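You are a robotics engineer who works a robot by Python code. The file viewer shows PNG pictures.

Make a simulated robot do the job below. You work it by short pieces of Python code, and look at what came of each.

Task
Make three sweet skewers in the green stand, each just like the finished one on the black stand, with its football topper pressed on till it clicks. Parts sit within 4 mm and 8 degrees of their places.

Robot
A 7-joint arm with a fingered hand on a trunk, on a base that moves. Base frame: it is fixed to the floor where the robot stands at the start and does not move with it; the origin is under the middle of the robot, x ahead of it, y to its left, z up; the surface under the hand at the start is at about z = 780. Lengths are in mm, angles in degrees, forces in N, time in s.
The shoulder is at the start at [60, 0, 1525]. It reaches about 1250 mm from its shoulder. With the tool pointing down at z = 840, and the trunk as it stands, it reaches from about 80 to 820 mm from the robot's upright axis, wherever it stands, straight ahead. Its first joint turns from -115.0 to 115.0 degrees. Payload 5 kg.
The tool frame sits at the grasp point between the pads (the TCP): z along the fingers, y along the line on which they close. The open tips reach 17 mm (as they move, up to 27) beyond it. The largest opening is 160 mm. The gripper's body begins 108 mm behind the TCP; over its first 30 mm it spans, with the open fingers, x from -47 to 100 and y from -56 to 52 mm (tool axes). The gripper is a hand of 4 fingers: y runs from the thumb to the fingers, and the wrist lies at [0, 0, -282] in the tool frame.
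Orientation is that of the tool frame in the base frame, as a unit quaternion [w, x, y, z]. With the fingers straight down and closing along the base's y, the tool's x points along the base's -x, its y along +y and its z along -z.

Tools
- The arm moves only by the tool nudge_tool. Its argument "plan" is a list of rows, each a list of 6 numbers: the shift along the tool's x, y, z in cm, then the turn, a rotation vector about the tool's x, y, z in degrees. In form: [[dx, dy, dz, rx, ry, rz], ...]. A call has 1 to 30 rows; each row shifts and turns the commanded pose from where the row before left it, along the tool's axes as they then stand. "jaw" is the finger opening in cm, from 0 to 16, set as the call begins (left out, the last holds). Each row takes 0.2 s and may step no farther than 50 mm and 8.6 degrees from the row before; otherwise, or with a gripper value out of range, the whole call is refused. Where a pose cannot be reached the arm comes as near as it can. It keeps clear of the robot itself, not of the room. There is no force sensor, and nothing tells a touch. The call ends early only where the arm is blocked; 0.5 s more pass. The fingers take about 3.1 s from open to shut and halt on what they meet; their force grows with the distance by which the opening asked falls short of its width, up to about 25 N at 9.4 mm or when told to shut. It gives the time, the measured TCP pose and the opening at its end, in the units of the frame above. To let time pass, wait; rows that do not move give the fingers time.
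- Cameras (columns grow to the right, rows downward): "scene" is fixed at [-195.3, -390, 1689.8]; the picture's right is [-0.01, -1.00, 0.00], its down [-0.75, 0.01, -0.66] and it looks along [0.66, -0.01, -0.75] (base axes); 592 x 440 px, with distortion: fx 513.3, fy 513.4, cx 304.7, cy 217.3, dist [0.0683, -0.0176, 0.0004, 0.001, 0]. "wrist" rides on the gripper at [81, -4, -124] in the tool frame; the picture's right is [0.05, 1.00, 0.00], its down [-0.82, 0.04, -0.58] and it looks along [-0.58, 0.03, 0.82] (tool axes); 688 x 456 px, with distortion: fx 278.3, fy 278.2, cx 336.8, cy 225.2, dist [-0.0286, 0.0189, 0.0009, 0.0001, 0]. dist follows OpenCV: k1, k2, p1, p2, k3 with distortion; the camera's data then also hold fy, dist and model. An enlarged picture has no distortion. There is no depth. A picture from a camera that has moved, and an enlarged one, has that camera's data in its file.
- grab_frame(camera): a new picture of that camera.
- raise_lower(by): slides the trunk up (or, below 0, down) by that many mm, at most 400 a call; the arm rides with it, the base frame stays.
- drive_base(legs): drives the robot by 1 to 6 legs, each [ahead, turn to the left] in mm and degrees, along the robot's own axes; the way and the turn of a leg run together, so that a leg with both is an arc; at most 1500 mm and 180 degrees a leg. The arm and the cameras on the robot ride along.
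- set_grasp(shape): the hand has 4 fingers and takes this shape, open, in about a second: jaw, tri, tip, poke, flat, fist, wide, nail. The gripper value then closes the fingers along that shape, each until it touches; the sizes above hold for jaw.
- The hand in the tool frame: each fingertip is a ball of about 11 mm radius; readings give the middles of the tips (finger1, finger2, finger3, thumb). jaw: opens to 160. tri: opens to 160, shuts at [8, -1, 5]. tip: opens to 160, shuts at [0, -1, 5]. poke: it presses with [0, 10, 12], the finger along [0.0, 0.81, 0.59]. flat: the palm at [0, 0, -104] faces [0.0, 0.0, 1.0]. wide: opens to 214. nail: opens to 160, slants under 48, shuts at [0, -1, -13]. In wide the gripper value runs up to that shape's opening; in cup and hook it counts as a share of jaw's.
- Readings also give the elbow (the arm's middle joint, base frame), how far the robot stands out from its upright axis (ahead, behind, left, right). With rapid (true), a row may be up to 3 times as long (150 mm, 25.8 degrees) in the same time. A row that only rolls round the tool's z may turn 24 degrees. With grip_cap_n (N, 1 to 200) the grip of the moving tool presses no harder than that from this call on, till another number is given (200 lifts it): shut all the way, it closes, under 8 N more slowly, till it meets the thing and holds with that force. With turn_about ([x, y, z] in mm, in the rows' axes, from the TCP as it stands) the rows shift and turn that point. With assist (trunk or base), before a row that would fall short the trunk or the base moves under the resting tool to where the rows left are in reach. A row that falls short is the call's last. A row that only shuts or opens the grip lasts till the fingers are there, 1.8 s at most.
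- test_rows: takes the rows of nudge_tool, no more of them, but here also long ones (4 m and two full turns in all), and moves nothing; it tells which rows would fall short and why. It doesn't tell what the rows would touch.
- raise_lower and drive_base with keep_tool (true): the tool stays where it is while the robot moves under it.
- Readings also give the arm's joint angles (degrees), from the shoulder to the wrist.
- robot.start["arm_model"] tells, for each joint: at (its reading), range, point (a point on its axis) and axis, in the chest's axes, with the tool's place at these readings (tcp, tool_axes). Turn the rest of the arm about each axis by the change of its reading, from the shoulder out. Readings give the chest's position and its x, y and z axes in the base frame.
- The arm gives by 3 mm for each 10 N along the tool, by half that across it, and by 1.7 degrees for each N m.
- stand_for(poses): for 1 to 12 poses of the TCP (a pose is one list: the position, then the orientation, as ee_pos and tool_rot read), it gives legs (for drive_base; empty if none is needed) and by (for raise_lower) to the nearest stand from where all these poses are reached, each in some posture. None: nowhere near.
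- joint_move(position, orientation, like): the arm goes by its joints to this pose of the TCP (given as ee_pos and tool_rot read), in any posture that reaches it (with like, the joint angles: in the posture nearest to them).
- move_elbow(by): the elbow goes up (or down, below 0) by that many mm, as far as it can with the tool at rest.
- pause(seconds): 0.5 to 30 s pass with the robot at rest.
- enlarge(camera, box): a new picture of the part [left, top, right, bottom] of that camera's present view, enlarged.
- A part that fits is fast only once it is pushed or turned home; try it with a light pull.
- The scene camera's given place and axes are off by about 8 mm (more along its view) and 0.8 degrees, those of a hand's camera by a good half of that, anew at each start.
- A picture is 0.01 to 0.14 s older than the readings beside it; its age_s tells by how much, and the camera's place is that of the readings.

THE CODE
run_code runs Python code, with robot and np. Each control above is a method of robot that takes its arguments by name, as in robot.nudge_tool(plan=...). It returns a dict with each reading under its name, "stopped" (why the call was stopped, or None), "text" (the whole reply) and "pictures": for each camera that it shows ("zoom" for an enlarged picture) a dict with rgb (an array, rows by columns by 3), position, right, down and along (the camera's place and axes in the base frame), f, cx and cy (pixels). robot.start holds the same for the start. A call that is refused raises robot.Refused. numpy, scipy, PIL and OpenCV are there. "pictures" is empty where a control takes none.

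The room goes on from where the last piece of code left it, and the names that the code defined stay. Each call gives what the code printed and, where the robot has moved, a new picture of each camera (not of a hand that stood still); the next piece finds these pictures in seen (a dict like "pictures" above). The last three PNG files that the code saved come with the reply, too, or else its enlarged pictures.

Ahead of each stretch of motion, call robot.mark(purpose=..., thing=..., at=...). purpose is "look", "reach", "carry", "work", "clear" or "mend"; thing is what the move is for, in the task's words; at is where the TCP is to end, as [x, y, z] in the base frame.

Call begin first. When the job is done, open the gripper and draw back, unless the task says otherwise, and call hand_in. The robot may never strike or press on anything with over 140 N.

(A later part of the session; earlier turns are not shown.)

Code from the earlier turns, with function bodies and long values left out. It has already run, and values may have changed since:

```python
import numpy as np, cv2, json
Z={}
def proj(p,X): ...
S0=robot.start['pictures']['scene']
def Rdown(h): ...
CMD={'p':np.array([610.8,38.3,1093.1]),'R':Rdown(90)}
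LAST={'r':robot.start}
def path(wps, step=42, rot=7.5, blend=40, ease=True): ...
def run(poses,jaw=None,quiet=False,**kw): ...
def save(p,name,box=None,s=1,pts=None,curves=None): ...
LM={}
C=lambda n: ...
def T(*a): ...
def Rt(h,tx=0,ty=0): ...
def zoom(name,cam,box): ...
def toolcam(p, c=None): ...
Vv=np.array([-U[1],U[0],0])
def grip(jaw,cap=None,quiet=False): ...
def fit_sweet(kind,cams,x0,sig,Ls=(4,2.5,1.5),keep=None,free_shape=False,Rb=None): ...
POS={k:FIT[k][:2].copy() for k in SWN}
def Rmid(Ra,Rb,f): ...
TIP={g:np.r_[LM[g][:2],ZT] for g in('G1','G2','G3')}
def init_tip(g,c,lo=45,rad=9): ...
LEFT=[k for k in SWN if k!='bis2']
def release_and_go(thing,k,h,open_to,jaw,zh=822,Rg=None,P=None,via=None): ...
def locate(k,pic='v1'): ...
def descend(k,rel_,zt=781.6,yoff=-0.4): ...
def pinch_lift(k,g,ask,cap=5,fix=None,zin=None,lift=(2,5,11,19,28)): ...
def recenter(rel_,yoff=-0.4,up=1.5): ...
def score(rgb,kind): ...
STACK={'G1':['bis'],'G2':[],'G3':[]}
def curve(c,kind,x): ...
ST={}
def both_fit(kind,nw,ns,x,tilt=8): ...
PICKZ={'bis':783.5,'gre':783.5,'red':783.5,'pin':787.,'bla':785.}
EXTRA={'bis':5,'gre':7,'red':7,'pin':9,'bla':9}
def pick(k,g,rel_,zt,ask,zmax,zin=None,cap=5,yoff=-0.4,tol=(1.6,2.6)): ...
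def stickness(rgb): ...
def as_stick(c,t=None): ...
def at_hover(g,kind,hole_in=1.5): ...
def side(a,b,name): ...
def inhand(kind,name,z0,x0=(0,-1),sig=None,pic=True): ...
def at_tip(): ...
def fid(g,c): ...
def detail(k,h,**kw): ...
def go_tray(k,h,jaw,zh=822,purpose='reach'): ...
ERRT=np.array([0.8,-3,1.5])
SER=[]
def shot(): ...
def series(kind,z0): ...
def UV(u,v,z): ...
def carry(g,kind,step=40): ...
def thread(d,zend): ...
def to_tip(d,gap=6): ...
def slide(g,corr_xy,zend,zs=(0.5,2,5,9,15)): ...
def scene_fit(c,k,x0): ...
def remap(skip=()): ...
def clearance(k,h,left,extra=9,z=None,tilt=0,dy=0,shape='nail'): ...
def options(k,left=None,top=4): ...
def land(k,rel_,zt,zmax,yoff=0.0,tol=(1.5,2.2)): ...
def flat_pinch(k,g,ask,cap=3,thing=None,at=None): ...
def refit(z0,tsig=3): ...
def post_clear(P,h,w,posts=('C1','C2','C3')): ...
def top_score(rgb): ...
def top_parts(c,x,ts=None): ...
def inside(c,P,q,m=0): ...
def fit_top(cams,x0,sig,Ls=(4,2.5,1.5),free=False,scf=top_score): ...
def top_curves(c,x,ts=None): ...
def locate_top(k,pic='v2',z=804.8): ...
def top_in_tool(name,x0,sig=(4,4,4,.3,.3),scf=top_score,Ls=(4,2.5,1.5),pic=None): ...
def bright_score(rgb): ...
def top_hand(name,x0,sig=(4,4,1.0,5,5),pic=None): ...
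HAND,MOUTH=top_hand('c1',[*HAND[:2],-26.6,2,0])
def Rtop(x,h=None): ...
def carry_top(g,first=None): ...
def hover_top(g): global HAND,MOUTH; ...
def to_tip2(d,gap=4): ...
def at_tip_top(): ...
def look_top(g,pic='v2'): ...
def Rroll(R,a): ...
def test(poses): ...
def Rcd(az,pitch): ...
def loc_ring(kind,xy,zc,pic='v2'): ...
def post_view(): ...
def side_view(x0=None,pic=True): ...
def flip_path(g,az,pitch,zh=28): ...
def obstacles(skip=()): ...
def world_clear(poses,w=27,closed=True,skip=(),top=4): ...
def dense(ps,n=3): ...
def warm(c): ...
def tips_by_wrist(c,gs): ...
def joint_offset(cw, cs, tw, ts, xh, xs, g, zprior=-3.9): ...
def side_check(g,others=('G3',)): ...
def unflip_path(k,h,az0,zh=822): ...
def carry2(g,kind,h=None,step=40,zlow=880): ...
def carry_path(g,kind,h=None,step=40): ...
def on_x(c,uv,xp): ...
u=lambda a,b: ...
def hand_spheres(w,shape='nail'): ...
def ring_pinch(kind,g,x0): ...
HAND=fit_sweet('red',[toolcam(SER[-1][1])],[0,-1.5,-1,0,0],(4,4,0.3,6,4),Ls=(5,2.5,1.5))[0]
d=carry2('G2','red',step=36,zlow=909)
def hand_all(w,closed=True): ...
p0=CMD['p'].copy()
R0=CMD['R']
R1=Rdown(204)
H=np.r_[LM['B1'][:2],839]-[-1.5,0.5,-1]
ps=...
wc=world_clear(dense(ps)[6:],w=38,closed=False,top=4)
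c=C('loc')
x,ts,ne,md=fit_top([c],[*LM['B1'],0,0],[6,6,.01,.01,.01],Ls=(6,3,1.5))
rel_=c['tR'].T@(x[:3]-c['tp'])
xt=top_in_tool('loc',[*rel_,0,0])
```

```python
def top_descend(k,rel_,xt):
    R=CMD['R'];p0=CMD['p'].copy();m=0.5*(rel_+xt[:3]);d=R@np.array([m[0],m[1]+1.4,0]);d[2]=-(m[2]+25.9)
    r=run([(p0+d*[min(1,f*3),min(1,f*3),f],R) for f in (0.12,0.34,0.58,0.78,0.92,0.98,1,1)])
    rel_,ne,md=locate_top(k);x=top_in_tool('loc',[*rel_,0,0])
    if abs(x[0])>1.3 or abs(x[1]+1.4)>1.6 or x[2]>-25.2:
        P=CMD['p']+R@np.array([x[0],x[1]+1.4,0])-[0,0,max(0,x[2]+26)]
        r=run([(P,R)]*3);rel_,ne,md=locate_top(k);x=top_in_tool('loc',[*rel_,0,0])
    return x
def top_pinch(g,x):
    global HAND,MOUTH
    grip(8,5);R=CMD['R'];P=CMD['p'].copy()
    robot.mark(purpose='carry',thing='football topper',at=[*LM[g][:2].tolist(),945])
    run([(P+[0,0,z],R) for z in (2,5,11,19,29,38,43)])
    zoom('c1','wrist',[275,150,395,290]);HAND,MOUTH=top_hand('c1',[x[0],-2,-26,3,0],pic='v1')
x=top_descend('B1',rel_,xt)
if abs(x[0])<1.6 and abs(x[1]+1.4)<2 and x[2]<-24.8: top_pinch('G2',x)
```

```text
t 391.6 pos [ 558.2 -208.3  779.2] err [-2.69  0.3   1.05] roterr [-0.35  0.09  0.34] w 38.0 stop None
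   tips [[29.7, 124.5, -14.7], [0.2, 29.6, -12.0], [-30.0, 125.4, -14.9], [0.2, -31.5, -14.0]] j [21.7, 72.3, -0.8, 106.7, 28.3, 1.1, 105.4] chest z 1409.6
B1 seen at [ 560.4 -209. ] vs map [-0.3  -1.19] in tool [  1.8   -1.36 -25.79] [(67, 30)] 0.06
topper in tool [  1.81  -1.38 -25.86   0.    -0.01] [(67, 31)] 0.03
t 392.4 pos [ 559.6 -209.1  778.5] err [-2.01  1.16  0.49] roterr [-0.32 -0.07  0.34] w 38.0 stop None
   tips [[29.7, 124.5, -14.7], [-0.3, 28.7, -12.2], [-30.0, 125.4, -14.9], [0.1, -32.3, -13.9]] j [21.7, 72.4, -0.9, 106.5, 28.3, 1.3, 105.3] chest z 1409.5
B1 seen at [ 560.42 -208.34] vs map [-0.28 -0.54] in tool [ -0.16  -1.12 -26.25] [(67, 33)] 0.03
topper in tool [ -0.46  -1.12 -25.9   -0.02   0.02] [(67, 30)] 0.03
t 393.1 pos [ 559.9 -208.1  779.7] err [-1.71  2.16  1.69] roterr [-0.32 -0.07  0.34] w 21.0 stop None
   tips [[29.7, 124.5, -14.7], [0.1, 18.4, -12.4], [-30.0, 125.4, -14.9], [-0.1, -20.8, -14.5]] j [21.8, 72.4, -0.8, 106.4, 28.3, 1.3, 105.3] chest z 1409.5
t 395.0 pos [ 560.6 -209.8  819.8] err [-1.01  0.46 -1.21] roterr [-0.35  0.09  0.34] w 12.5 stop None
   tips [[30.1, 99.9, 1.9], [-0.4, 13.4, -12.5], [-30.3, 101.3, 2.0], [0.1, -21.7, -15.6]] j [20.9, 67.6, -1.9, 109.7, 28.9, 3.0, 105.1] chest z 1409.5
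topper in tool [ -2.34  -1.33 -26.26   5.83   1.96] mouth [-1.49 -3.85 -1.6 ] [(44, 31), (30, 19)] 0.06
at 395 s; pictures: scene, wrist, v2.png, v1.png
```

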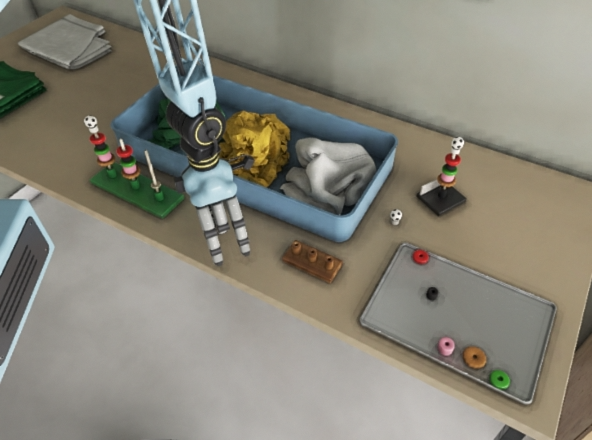

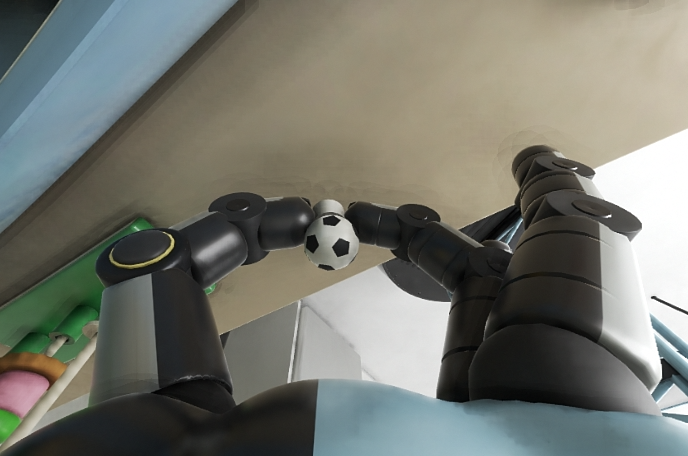

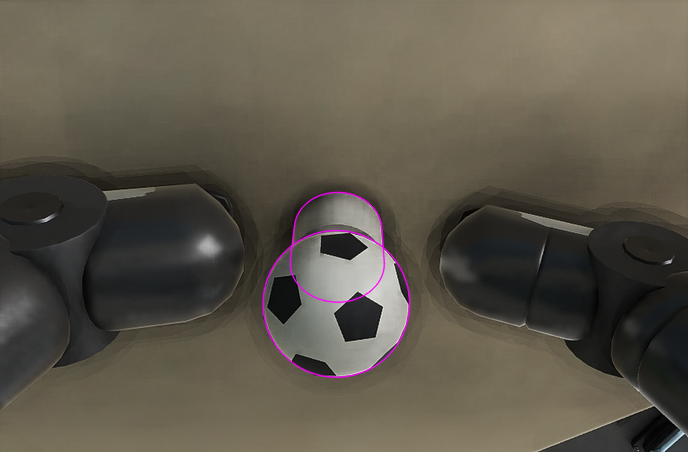

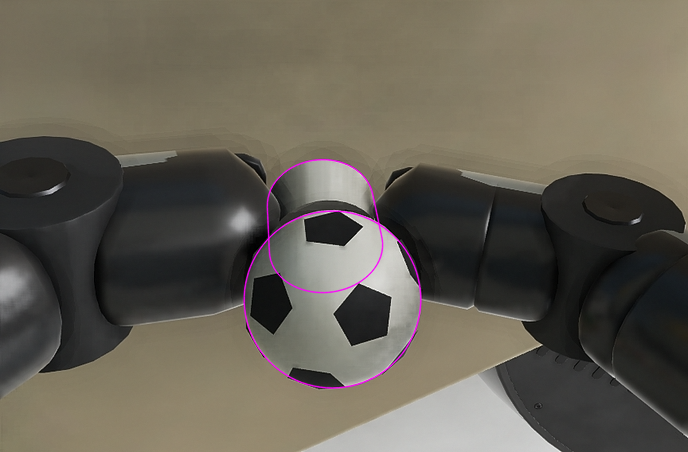

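```python
def carry_top2(g,via):
    R0=CMD['R'];R1=Rtop(HAND);H=TIP[g]+[0,0,33]-R1@MOUTH-np.array([-4,2.5,-0.7])
    ps=path([(p,Rmid(R0,R1,f)) for p,f in via]+[(H,R1)],step=38,rot=7,blend=55)
    t=test(ps[1::2]+[ps[-1],(ps[-1][0]-[0,0,50],R1)]).split('\n')[0];wc=world_clear(dense(ps),w=13,top=3);print(len(ps),t,wc)
    if not t.startswith('every') or wc[0][1][0]<4: return None
    if len(ps)>28: run(ps[:10],quiet=True);ps=ps[10:]
    run(ps+[ps[-1]]*2);return hover_top(g)
d=carry_top2('G2',[(UV(584,130,910),.4),(UV(594,205,992),.85)]);print(d)
```

```text
11 every row is in reach [('bin', (26.9, 0, 'thumb')), ('G2stick', (34.8, 32, 'thumb')), ('table', (40.2, 0, 'idle'))]
t 397.7 pos [691.4  -0.2 972.7] err [-4.41  3.69 -3.35] roterr [-0.42 -0.06  0.72] w 12.4 stop None
   tips [[30.1, 99.9, 1.9], [-0.4, 13.4, -12.5], [-30.3, 101.3, 2.0], [0.1, -21.7, -15.6]] j [-15.8, 58.0, -22.5, 101.3, 40.3, 35.2, 158.0] chest z 1408.6
tip by scene [697.63  -2.93] [123] 0.06
tip by wrist [696.12  -2.57] minus scene [-1.51  0.36] [103] 0.08
topper in tool [ -2.44  -1.4  -25.92   5.84   2.32] mouth [-1.44 -3.92 -1.27] [(19, 30), (35, 32)] 0.05
mouth [695.6    0.23 973.66] fid red [697.39  -1.83 909.2    0.12  -0.01] 85 0.11
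up [0.   0.01 1.  ]
[  0.54  -2.7  -30.06]
at 398 s; pictures: scene, wrist, v3.png
```

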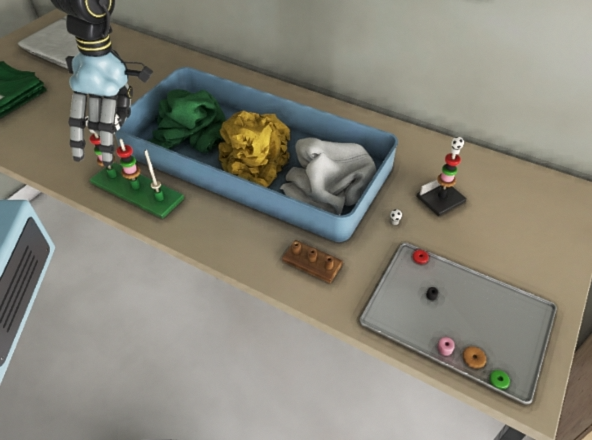

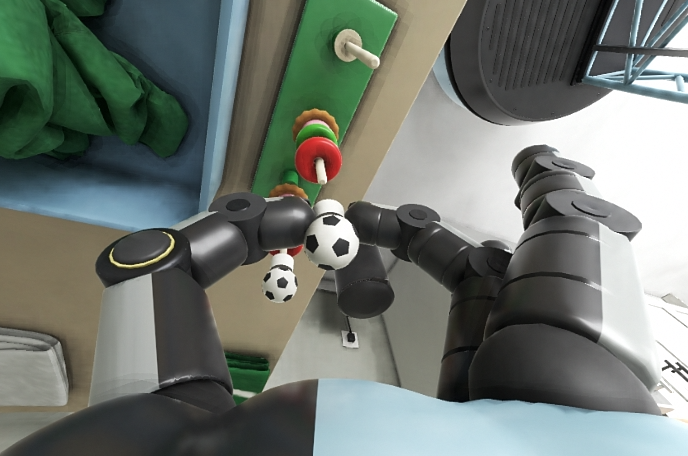

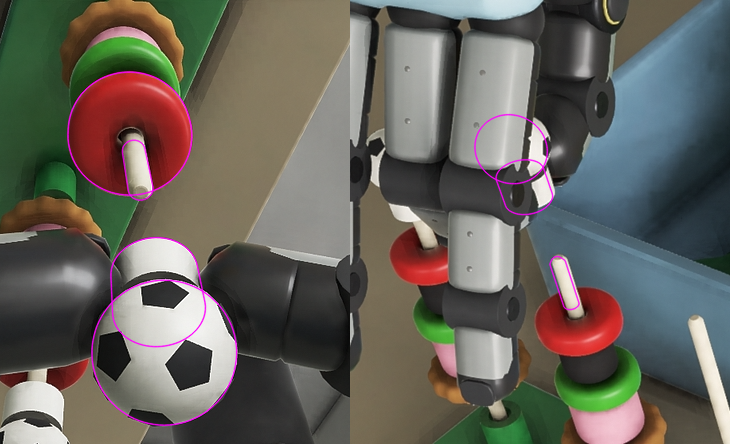

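```python
def to_tip2(d,gap=4,e0=(-3.6,2.3,-1.5)):
    R=CMD['R'];p0=CMD['p'].copy();err=np.array(LAST['r']['ee_pos'])-p0;d=d+[0,0,gap]+0.6*(err-np.array(e0))
    return run([(p0+d*[min(1,f*2),min(1,f*2),f],R) for f in (0.2,0.5,0.78,0.94,1,1,1)])
to_tip2(d);d=at_tip_top();print(d)
```

```text
t 399.2 pos [691.8  -3.2 947.4] err [-4.06  2.56 -1.48] roterr [-0.26 -0.07  0.71] w 12.4 stop None
   tips [[30.1, 99.9, 1.9], [-0.4, 13.4, -12.5], [-30.3, 101.3, 2.0], [0.1, -21.7, -15.6]] j [-14.8, 60.4, -21.4, 100.2, 41.4, 33.7, 157.1] chest z 1408.6
topper in tool [ -2.99  -1.33 -25.36   5.84   2.82] mouth [-1.78 -3.85 -0.71] [(24, 28), (35, 28)] 0.09
by readings [ 0.09 -0.47 -4.19] by sight [ 0.4  -1.44 -4.19] 83 0.14
[ 0.31 -1.15 -4.19]
at 399 s; pictures: scene, wrist, v2.png
```

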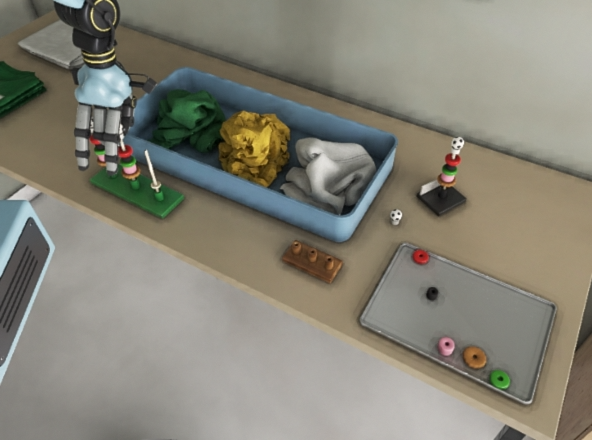

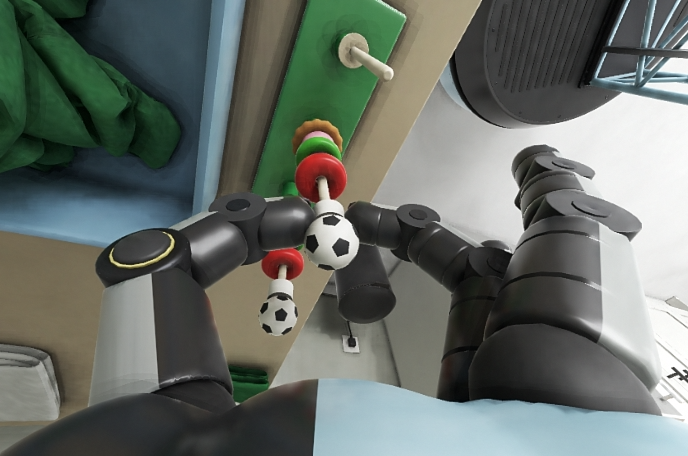

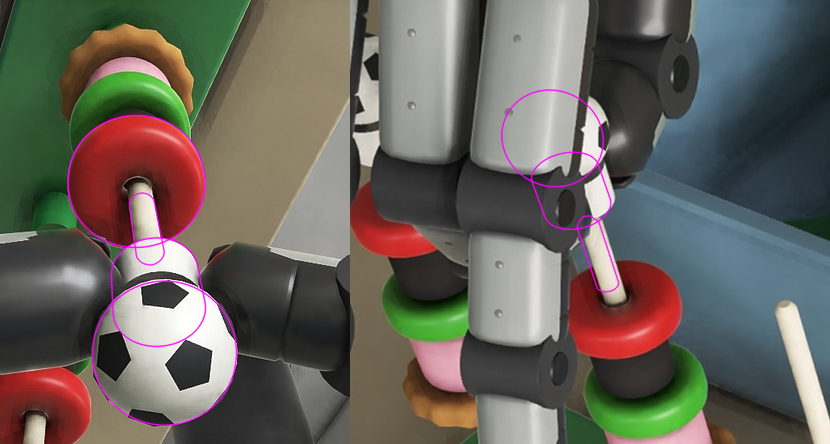

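```python
robot.mark(purpose='work',thing='football topper',at=[*LM['G2'][:2].tolist(),929])
R=CMD['R'];p0=CMD['p'].copy()+[0.4,-1.0,0]
run([(p0-[0,0,z],R) for z in (0.3,1.2,3,5.5,8.5,11,11)])
Xw=look_top('G2')
```

```text
t 400.8 pos [692.8  -4.  936.1] err [-3.46  2.76 -1.78] roterr [-0.26 -0.07  0.71] w 12.2 stop None
   tips [[30.1, 99.9, 1.9], [-0.4, 13.4, -12.5], [-29.4, 99.7, 2.3], [0.0, -22.5, -14.0]] j [-14.3, 61.4, -20.9, 99.7, 41.8, 33.1, 156.6] chest z 1408.6
topper in tool [ -3.22  -1.87 -24.8    3.52   3.15] mouth [-1.86 -3.39 -0.09] [(27, 27), (37, 29)] 0.11
mouth world [696.53  -3.01 935.84] up [0.04 0.02 1.  ] red in tool [-1.98 -7.53 28.51 -5.73  1.1 ] [68] mouth over red centre 28.59976896199973 (model 23.3)
at 401 s; pictures: scene, wrist, v2.png
```

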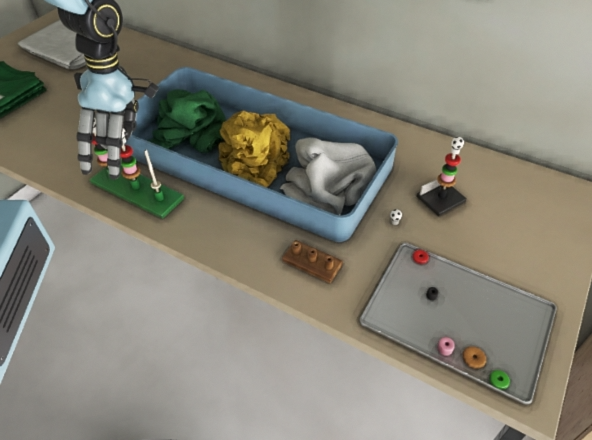

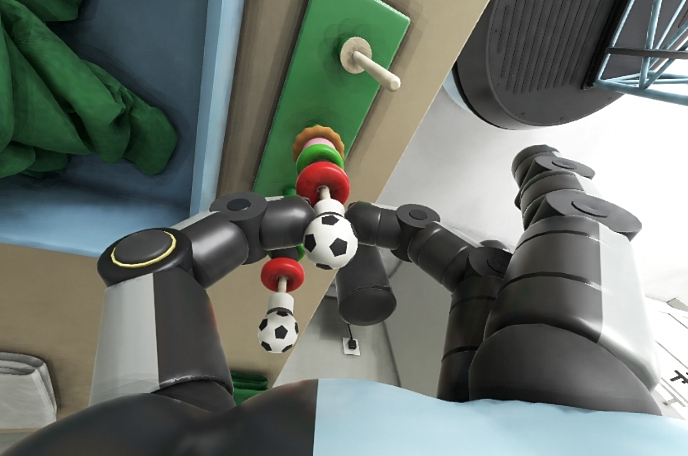

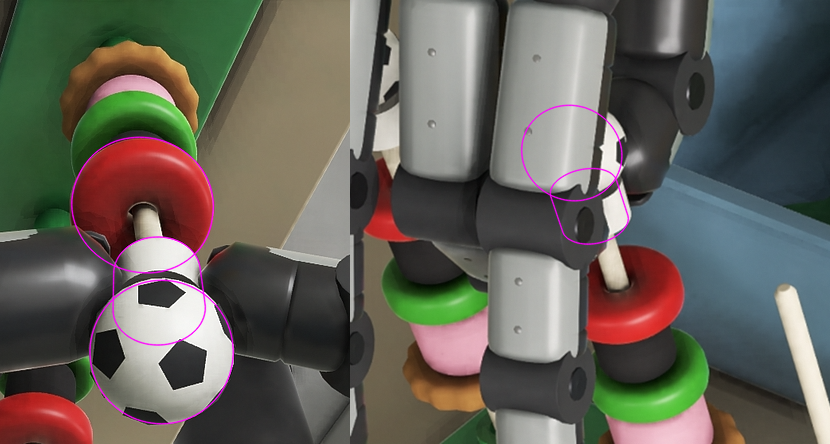

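```python
def top_press(g,Xw,extra=7.3):
    x,m=top_hand('tw',HAND,sig=(4,4,3,6,6));R0=CMD['R'];R1=Rtop(x);p0=CMD['p'].copy();lat=np.r_[LM[g][:2]-Xw[:2],0]*0.8;D=Xw[2]-930.1+extra
    ps=[]
    for f,z in ((.3,0),(.7,0),(1,0.02),(1,0.1),(1,.25),(1,.42),(1,.6),(1,.76),(1,.9),(1,1),(1,1)):
        R=Rmid(R0,R1,f);ps.append((p0+R0@m-R@m+lat*f-[0,0,z*D],R))
    run(ps,jaw=3,grip_cap_n=15);return look_top(g)
Xw=top_press('G2',Xw)
```

```text
topper in tool [ -3.22  -1.87 -24.8    3.52   3.15] mouth [-1.86 -3.39 -0.09] [(27, 27), (37, 29)] 0.11
t 403.4 pos [696.9  -0.9 926.3] err [-2.36  3.76  1.64] roterr [-0.35 -0.15  0.31] w 12.5 stop None
   tips [[29.8, 97.1, 4.3], [0.5, 13.2, -14.2], [-30.2, 96.0, 3.8], [-0.5, -19.3, -15.4]] j [-12.6, 61.5, -18.5, 100.6, 44.1, 29.1, 154.1] chest z 1408.8
topper in tool [ -2.99  -1.49 -28.21   3.09   3.74] mouth [-1.37 -2.82 -3.5 ] [(30, 26), (42, 28)] 0.09
mouth world [700.07  -0.44 929.84] up [0.01 0.01 1.  ] red in tool [-0.44 -4.51 19.32 -0.73 -2.26] [63] mouth over red centre 22.821925976962696 (model 23.3)
at 403 s; pictures: scene, wrist, v2.png
```

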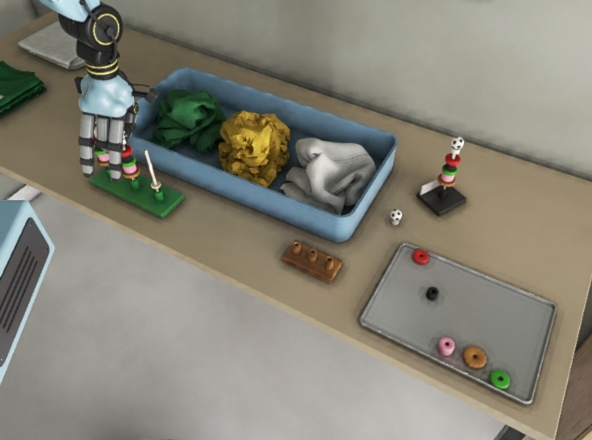

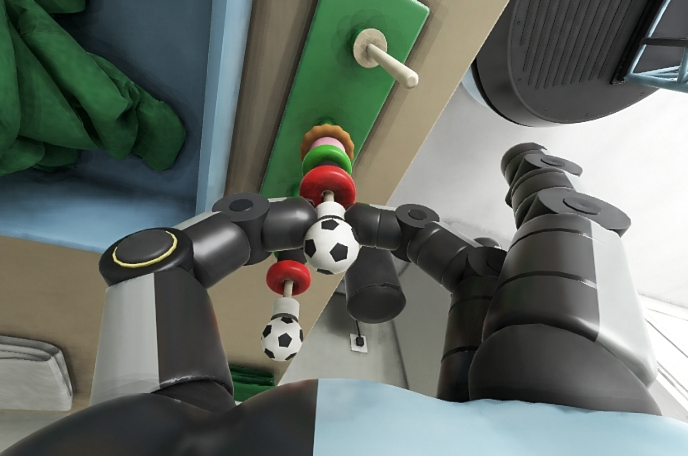

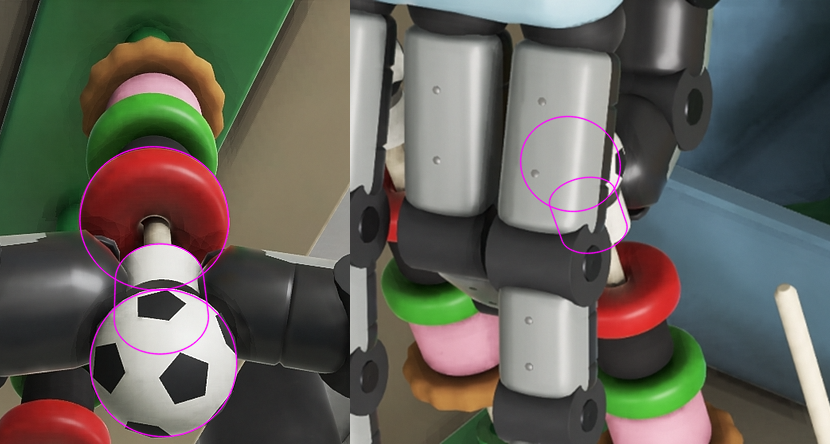

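```python
def top_pull(g):
    uvs=proj(C(S0),np.r_[LM[g][:2],880]);BX=[uvs[0]-40,uvs[1]-40,uvs[0]+40,uvs[1]+40];zoom('pl0','scene',BX)
    R=CMD['R'];p0=CMD['p'].copy()
    robot.mark(purpose='work',thing='football topper',at=[*LM[g][:2].tolist(),934])
    run([(p0+[0,0,z],R) for z in (2,5,8,10.5,12,12)])
    zoom('pl1','scene',BX);Xw=look_top(g);side(Z['pl0']['rgb'].astype(np.uint8),Z['pl1']['rgb'].astype(np.uint8),'v1');return Xw
Xw=top_pull('G2')
```

```text
t 404.7 pos [695.9  -1.7 936.2] err [-3.36  2.96 -0.46] roterr [-0.34 -0.16  0.47] w 11.2 stop None
   tips [[29.8, 97.1, 4.3], [0.8, 13.7, -12.5], [-30.2, 96.0, 3.8], [0.2, -19.8, -14.5]] j [-13.0, 60.6, -19.0, 101.1, 43.8, 29.7, 154.3] chest z 1408.7
topper in tool [ -3.23  -1.58 -26.03   3.52   4.13] mouth [-1.45 -3.1  -1.34] [(26, 26), (37, 29)] 0.09
mouth world [699.33  -0.84 937.24] up [0.   0.02 1.  ] red in tool [-1.17 -4.71 25.16 -3.5   9.12] [69] mouth over red centre 26.496813773122998 (model 23.3)
at 405 s; pictures: scene, wrist, v2.png, v1.png
```

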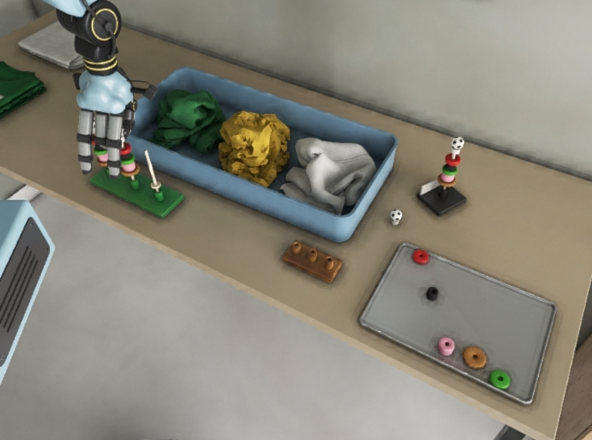

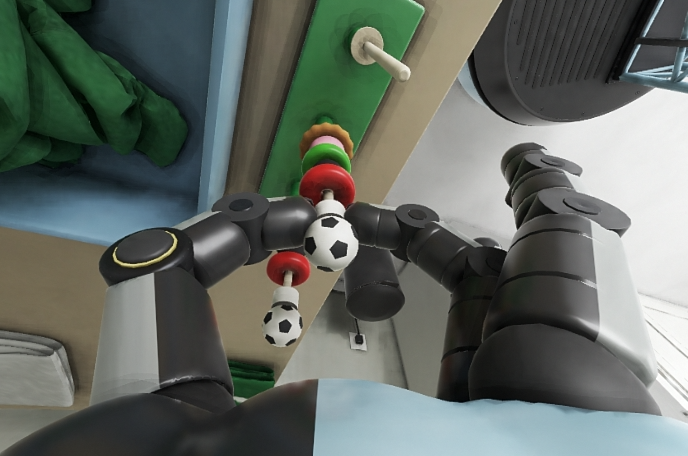

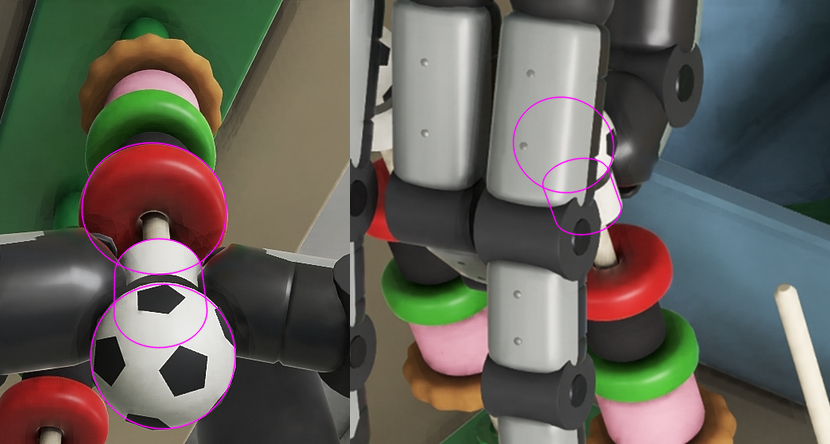

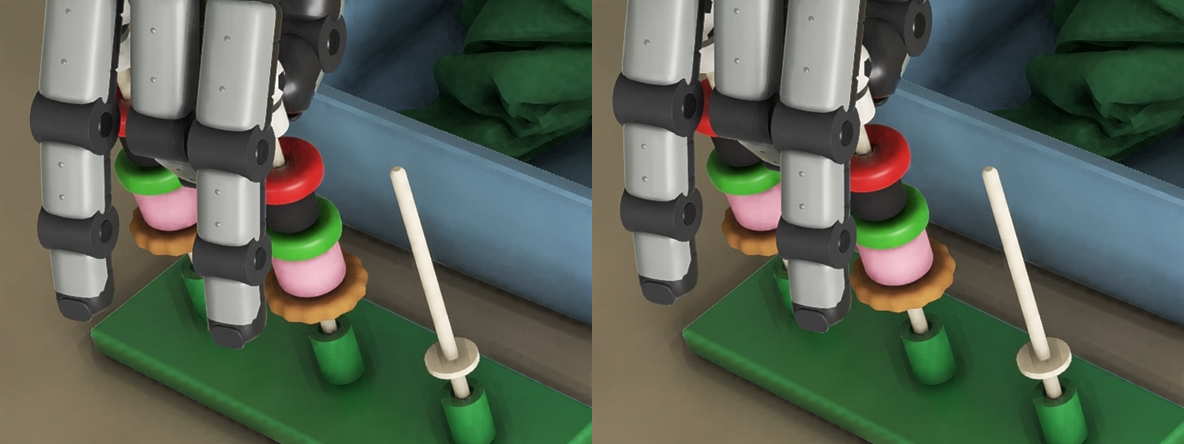

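```python
R=CMD['R'];p0=CMD['p'].copy()
run([(p0-[0,0,z],R) for z in (2,4.5,6.5,7.6,7.6)])
STACK['G2'].append('top')
PICKZ.update(gre=787,red=787,bis=786.3);EXTRA.update(gre=3.5,red=3.5,bis=1.5)
remap()
for k in LEFT: options(k,top=5)
for h in list(range(88,120,4))+list(range(180,206,4))+list(range(268,292,4)): print(h,np.round(clearance('bis3',h,LEFT,extra=1.5,z=786.3),1),end=' ')
```

```text
t 405.8 pos [695.9  -0.8 927.8] err [-3.36  3.86 -1.26] roterr [-0.34 -0.16  0.47] w 11.3 stop None
   tips [[29.8, 97.1, 4.3], [0.8, 13.7, -12.5], [-30.2, 96.0, 3.8], [0.2, -19.8, -14.5]] j [-12.7, 61.2, -18.7, 100.7, 44.1, 29.3, 154.1] chest z 1408.8
bis3 [-0.3 -2.3]; pink3 [-0.58 -2.4 ]; black2 [-0.13 -2.08]; red1 [-0.19 -1.63]; green3 [-0.66 -2.44]; 
tray turned 0.12 moved [-0.37 -2.17] resid 0.4
bis3 ['100:1.5/10.2', '280:1.1/0.7', '194:-0.3/19.2', '116:-1.7/34.2', '296:-2.1/2.5']
pink3 ['210:0.1/-1.5', '276:-2.4/28.0', '96:-2.5/9.7', '226:-3.6/0.3', '194:-4.0/25.6']
black2 ['250:35.1/36.5', '234:34.6/18.8', '266:39.2/7.6', '96:47.5/6.3', '294:47.1/6.1']
red1 ['256:1.4/4.9', '226:1.3/10.4', '210:-2.8/12.4', '272:-3.1/10.4', '94:-3.4/25.6']
green3 ['250:1.1/42.1', '266:-3.2/28.8', '234:-3.4/44.4', '206:-3.9/46.6', '94:-3.9/17.0']
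88 [-7.  -1.5] 92 [-3.5 -1.4] 96 [-0.2  3.5] 100 [ 1.5 10.2] 104 [ 0.4 17. ] 108 [-0.4 23.2] 112 [-1.2 29. ] 116 [-1.7 34.2] 180 [-2.3 38.3] 184 [-1.7 33.5] 188 [-1.1 28.1] 192 [-0.3 22.3] 196 [-1.3 15.9] 200 [-3.2  9.1] 204 [-4.5  3.4] 268 [-8.7  1.5] 272 [-5.3  5.6] 276 [-2.1  3.2] 280 [1.1 0.7] 284 [ 0.1 -1.4] 288 [-0.8 -2.2]
at 406 s; pictures: scene, wrist, 701_zoom.png
```

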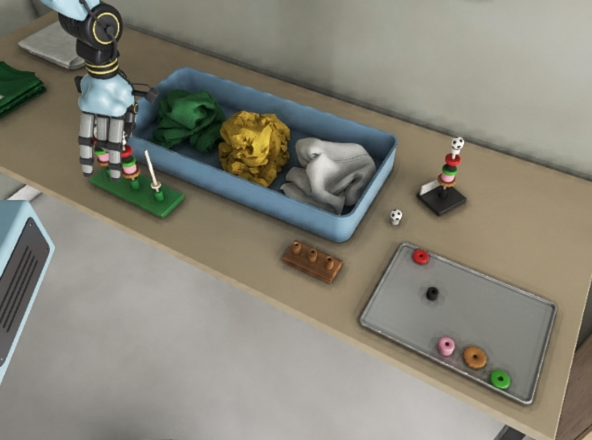

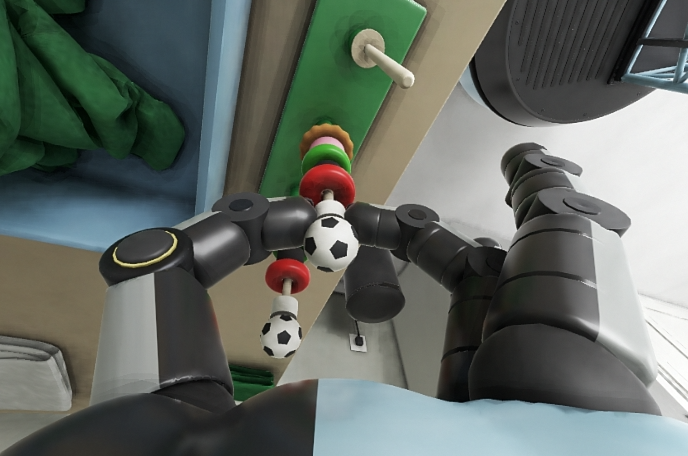

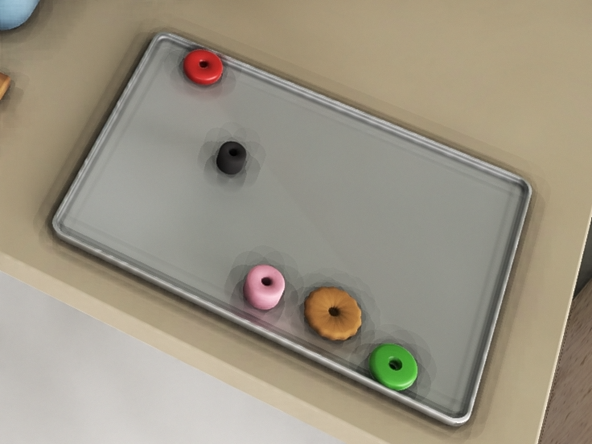

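```python
for h in (184,187,190,193): print(h,np.round(clearance('bis3',h,LEFT,extra=2,z=786.3,tilt=-2),1),end=' ')
def leave_to(thing,open_to,H,R1,jaw,zup=1005,what=None,cap=8,via=None):
    p0=CMD['p'].copy();R0=CMD['R']
    robot.mark(purpose='clear',thing=thing,at=[float(p0[0]),float(p0[1]),zup]);grip(open_to,cap,quiet=True)
    w2=np.r_[(LM['G3']-Vv*90)[:2],982];w3=H+[0,0,62]+(w2-H)*[.07,.07,0]
    ps=path([(np.r_[p0[:2],zup],R0),(w2,Rmid(R0,R1,.15))]+(via or [])+[(w3,R1),(H,R1)],step=45,rot=8.3,blend=35)
    t=test(ps[1::2]+[ps[-1],(H-[0,0,38],R1)]).split('\n')[0];print(len(ps),t,world_clear(dense(ps)[6:],w=open_to,closed=False,top=3))
    if not t.startswith('every'): return None
    robot.mark(purpose='reach',thing=what,at=(H+ERRT-[0,0,36]).tolist())
    return run((ps+[ps[-1]]*2)[:30],jaw=jaw)
r=leave_to('football topper',41,np.r_[POS['bis3'],822]-ERRT,Rt(189,-2),44.5,what='biscuit')
rel_,ne,md=locate('bis3')
uv=proj(C(S0),np.r_[LM['G2'][:2],890]);zoom('st','scene',[uv[0]-65,uv[1]-55,uv[0]+65,uv[1]+50]);save(Z['st'],'v2')
```

```text
184 [-0.4 35.1] 187 [ 0.1 31.2] 190 [ 0.6 27. ] 193 [ 1.3 22.6] 23 every row is in reach [('G2ball', (31.6, 0, 'thumb')), ('table', (40.1, 62, 'thumb')), ('G3stick', (55.0, 5, 'thumb'))]
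t 412.7 pos [ 248.5 -716.2  822.8] err [ 1.28 -0.79  2.3 ] roterr [ 0.   -0.05  0.17] w 42.5 stop None
   tips [[29.8, 125.3, -14.9], [0.0, 33.3, -12.0], [-29.7, 123.7, -15.2], [0.1, -35.3, -14.0]] j [66.2, 76.0, -12.8, 78.0, 22.1, 28.6, 81.7] chest z 1408.4
bis3 seen at [ 249.6  -719.75] vs map [ 1.58 -1.34] in tool [ 3.78 -1.68 33.87] [90] 0.25
at 413 s; pictures: scene, wrist, v1.png, v2.png
```

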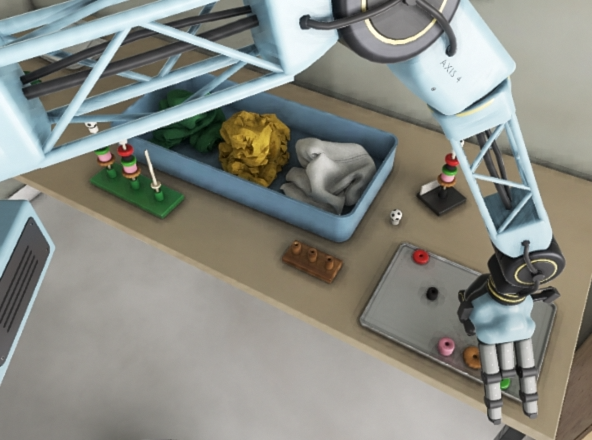

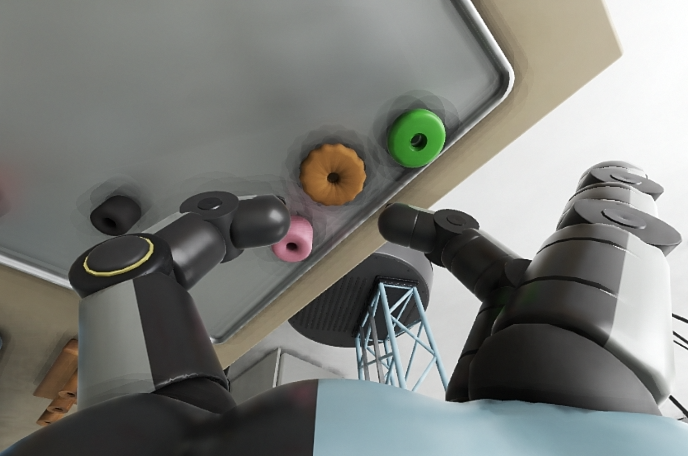

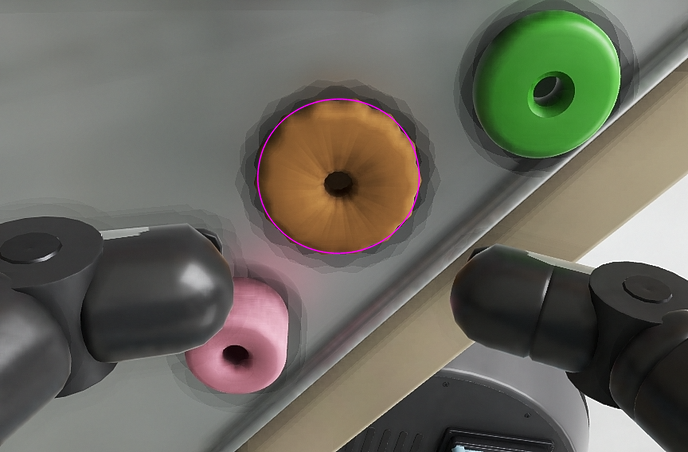

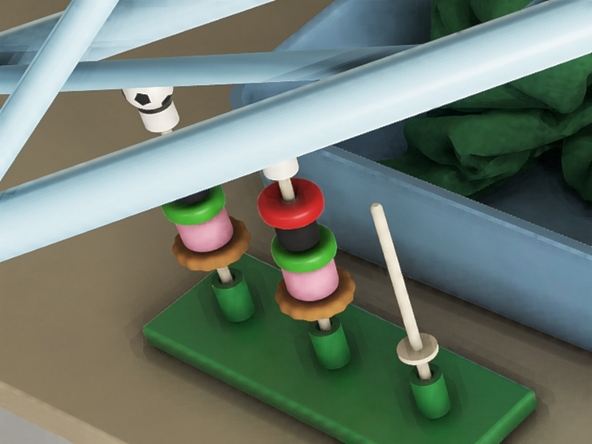

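```python
def land2(rel_,tgt,fr=(0.2,0.5,0.76,0.92,1,1,1)):
    R=CMD['R'];p0=CMD['p'].copy();d=R@(np.array(rel_)-np.array(tgt))
    return run([(p0+d*[min(1,f*2),min(1,f*2),f],R) for f in fr])
land2(rel_-[0,0,0.7],(0,-0.9,-2.7))
ra,rb=loc_ring('bis',POS['bis3'],789.0)
```

```text
t 414.2 pos [ 248.9 -722.3  786.5] err [ 1.55 -3.08  1.87] roterr [-0.09  0.03  0.17] w 42.5 stop None
   tips [[29.8, 125.3, -14.9], [0.0, 33.3, -12.0], [-29.7, 123.7, -15.2], [0.1, -35.3, -14.0]] j [67.0, 80.5, -12.0, 73.3, 20.9, 28.4, 83.1] chest z 1410.8
by height [-2.47 -0.7  -2.75] [90] 0.28 | by size [-1.3  -0.73 -4.56] 0.26
at 414 s; pictures: scene, wrist, v2.png
```

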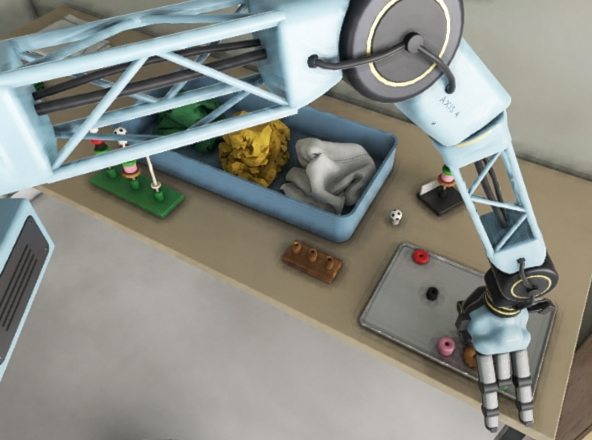

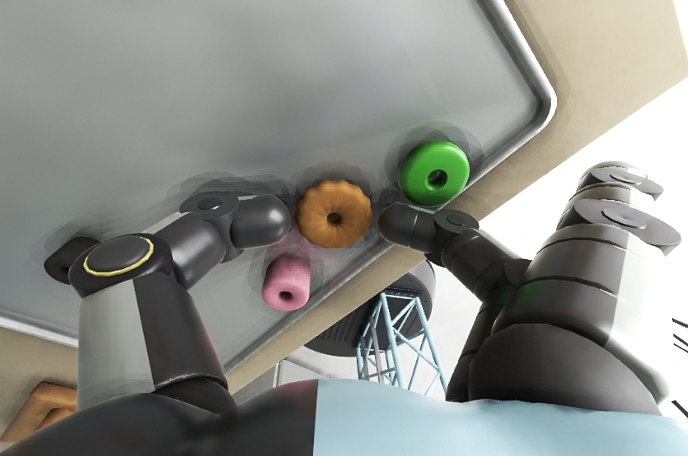

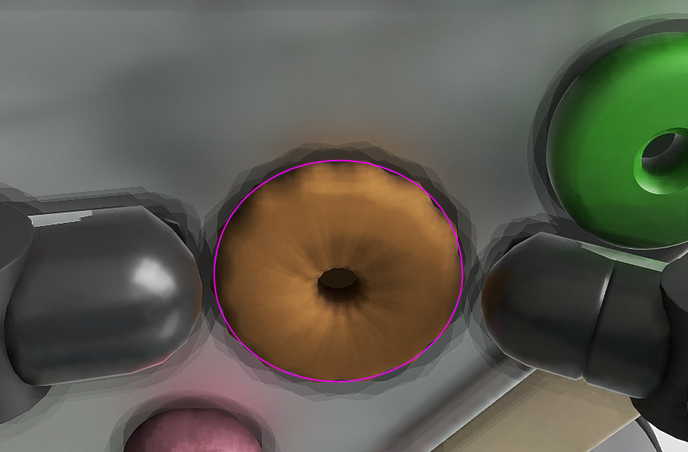

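```python
R=CMD['R'];P=CMD['p']+R@np.array([-1.9,0.1,0])+[0,0,0.3]
r=run([(P,R)]*3);ra,rb=loc_ring('bis',POS['bis3'],789.0)
m=0.5*(ra+rb)
if abs(m[0])<1.8 and abs(m[1]+0.9)<1.8 and -4.8<m[2]<-1:
    SER.clear();shot();grip(28,3.5,quiet=True);run([(P,R)]*2,quiet=True);shot()
    robot.mark(purpose='carry',thing='biscuit',at=[*LM['G3'][:2].tolist(),865])
    run([(P+[0,0,z],R) for z in (0.4,1,2,4,8,14,20,22,22)],quiet=True);shot()
    series('bis',-3);HAND=fit_sweet('bis',[toolcam(SER[-1][1])],[0,-1.5,-1.5,0,0],(4,4,0.5,6,4),Ls=(5,2.5,1.5))[0];print(HAND)
```

```text
t 414.9 pos [ 249.2 -719.3  786. ] err [ 2.25 -1.94  1.07] roterr [-0.16 -0.06  0.17] w 42.5 stop None
   tips [[29.8, 125.3, -14.9], [0.0, 33.3, -12.0], [-29.7, 123.7, -15.2], [0.1, -35.3, -14.0]] j [67.0, 80.3, -11.9, 73.8, 21.0, 28.0, 83.0] chest z 1410.8
by height [-0.08 -0.27 -3.08] [90] 0.24 | by size [ 0.65 -0.3  -4.28] 0.27
414.9 z 786.0 w 42.5 [[29.8, 125.3, -14.9], [0.0, 33.3, -12.0], [-29.7, 123.7, -15.2], [0.1, -35.3, -14.0]] fit [ 0.94 -0.26 -4.8   2.49  0.78] | z fixed [-0.08 -0.22] [90]
416.6 z 786.1 w 33.1 [[30.1, 113.0, -5.1], [-0.2, 25.6, -12.2], [-29.8, 108.1, -2.9], [0.2, -30.0, -14.0]] fit [ 1.15 -0.44 -5.18  2.42  1.51] | z fixed [-0.1  -0.44] [77]
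418.7 z 807.8 w 33.1 [[30.7, 112.3, -3.4], [-0.2, 25.6, -12.2], [-29.8, 108.1, -2.9], [0.2, -30.0, -14.0]] fit [ 0.59 -0.49 -4.2   2.5   0.15] | z fixed [-0.11 -0.48] [77]
[ 0.48 -0.49 -4.02  2.59 -0.08]
at 419 s; pictures: scene, wrist, v2.png, v1.png
```

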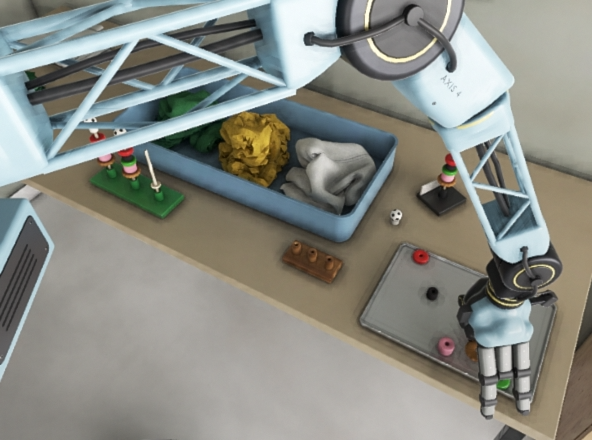

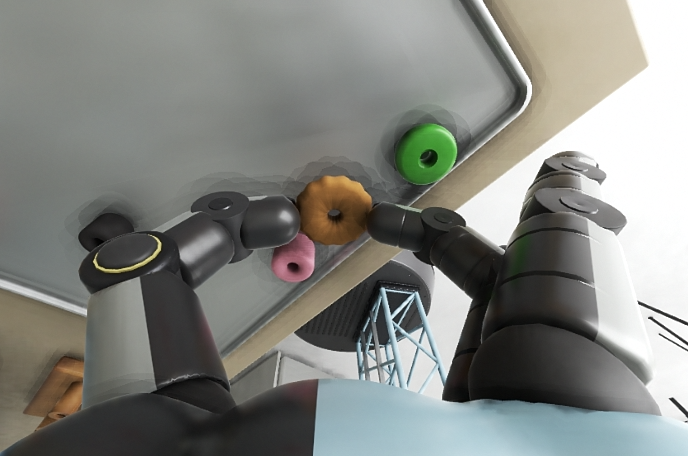

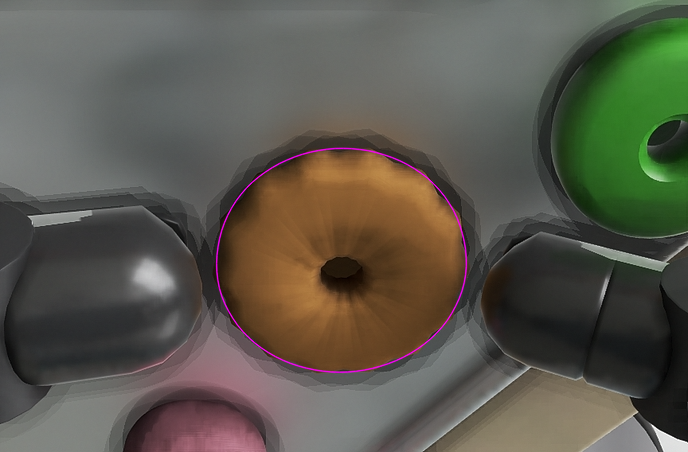

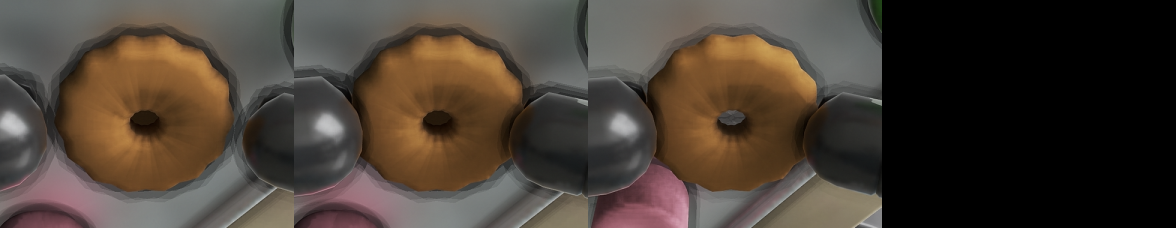

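```python
LEFT.remove('bis3');HAND=np.array([0.15,-0.49,-3.4,2.5,0])
d=carry2('G3','bis',step=38,zlow=865);print(d,ST['agree'])
print(world_clear([(np.r_[TIP['G3'][:2],z],CMD['R']) for z in range(975,860,-5)],w=45,closed=False,skip=('G3',),top=5))
```

```text
23 every row is in reach [('bin', (28.2, 28, 'thumb')), ('table', (29.3, 0, 'idle')), ('G3stick', (53.3, 68, 'fing'))]
t 424.0 pos [655.2 -63.2 994.1] err [-4.5   2.71  0.5 ] roterr [-0.25 -0.06  0.23] w 32.5 stop None
   tips [[30.7, 112.3, -3.4], [-0.2, 25.6, -12.2], [-29.8, 108.1, -2.9], [0.2, -30.0, -14.0]] j [-12.3, 53.0, -22.6, 111.4, 46.3, 24.8, 146.4] chest z 1410.1
tip by scene [660.86 -63.67] [135] 0.08
tip by wrist [660.07 -63.62] minus scene [-0.79  0.05] [123] 0.09
in hand [ 0.84 -1.18 -3.59  1.39 -0.28] [76] 0.3
hole [656.4  -64.39 993.97] fid col [660.03 -63.72 839.8    0.04  -0.01] 82 0.21
[  3.7    0.95 -50.37] 0.7868379796028679
[('bin', (11.9, 22, 'thumb')), ('G2ball', (18.6, 22, 'body')), ('G3col', (30.4, 22, 'fing')), ('G2red', (39.1, 15, 'thumb')), ('G2slv', (39.3, 22, 'body'))]
at 424 s; pictures: scene, wrist, v3.png
```

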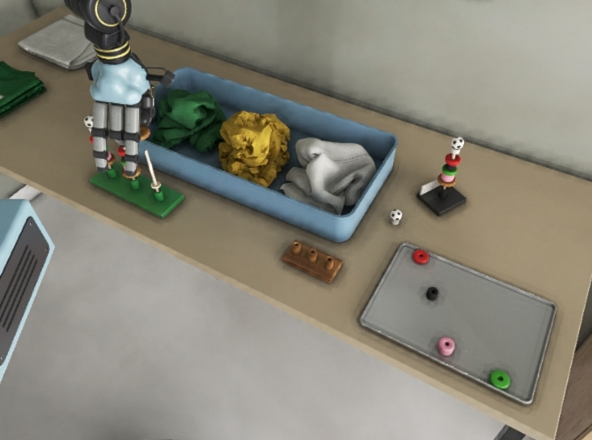

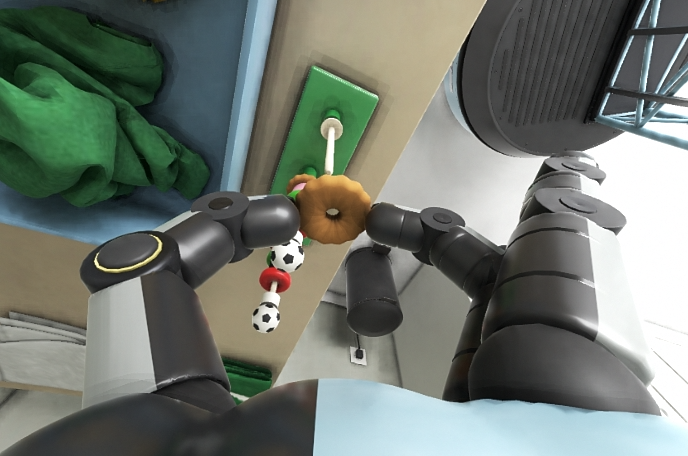

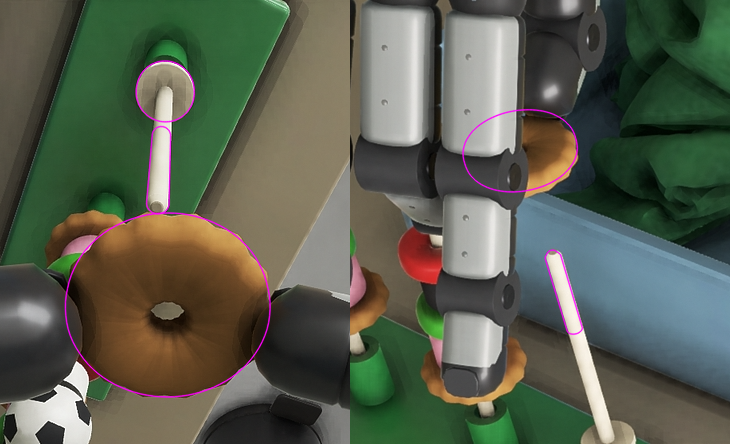

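```python
r=thread(d,867)
```

```text
t 425.4 pos [657.6 -60.8 949.4] err [-3.56  3.27 -0.47] roterr [-0.25 -0.06  0.23] w 32.5 stop None
   tips [[30.7, 112.3, -3.4], [-0.2, 25.6, -12.2], [-29.8, 108.1, -2.9], [0.2, -30.0, -14.0]] j [-9.9, 56.9, -19.1, 109.4, 47.3, 21.6, 145.7] chest z 1408.5
by readings [ 1.34 -1.62 -5.78] by sight [ 1.14 -1.6  -5.78] 82 0.19
left over [ 1.2  -1.6  -5.78]
t 428.1 pos [662.4 -63.5 866.1] err [-0.35  2.51 -1.37] roterr [-0.25 -0.06  0.23] w 31.5 stop None
   tips [[30.7, 112.3, -3.4], [0.2, 25.0, -11.1], [-29.8, 108.1, -2.9], [-0.2, -29.2, -14.8]] j [-6.1, 65.2, -14.5, 104.3, 50.3, 17.0, 142.6] chest z 1408.5
at 428 s; pictures: scene, wrist, v2.png, v1.png
```

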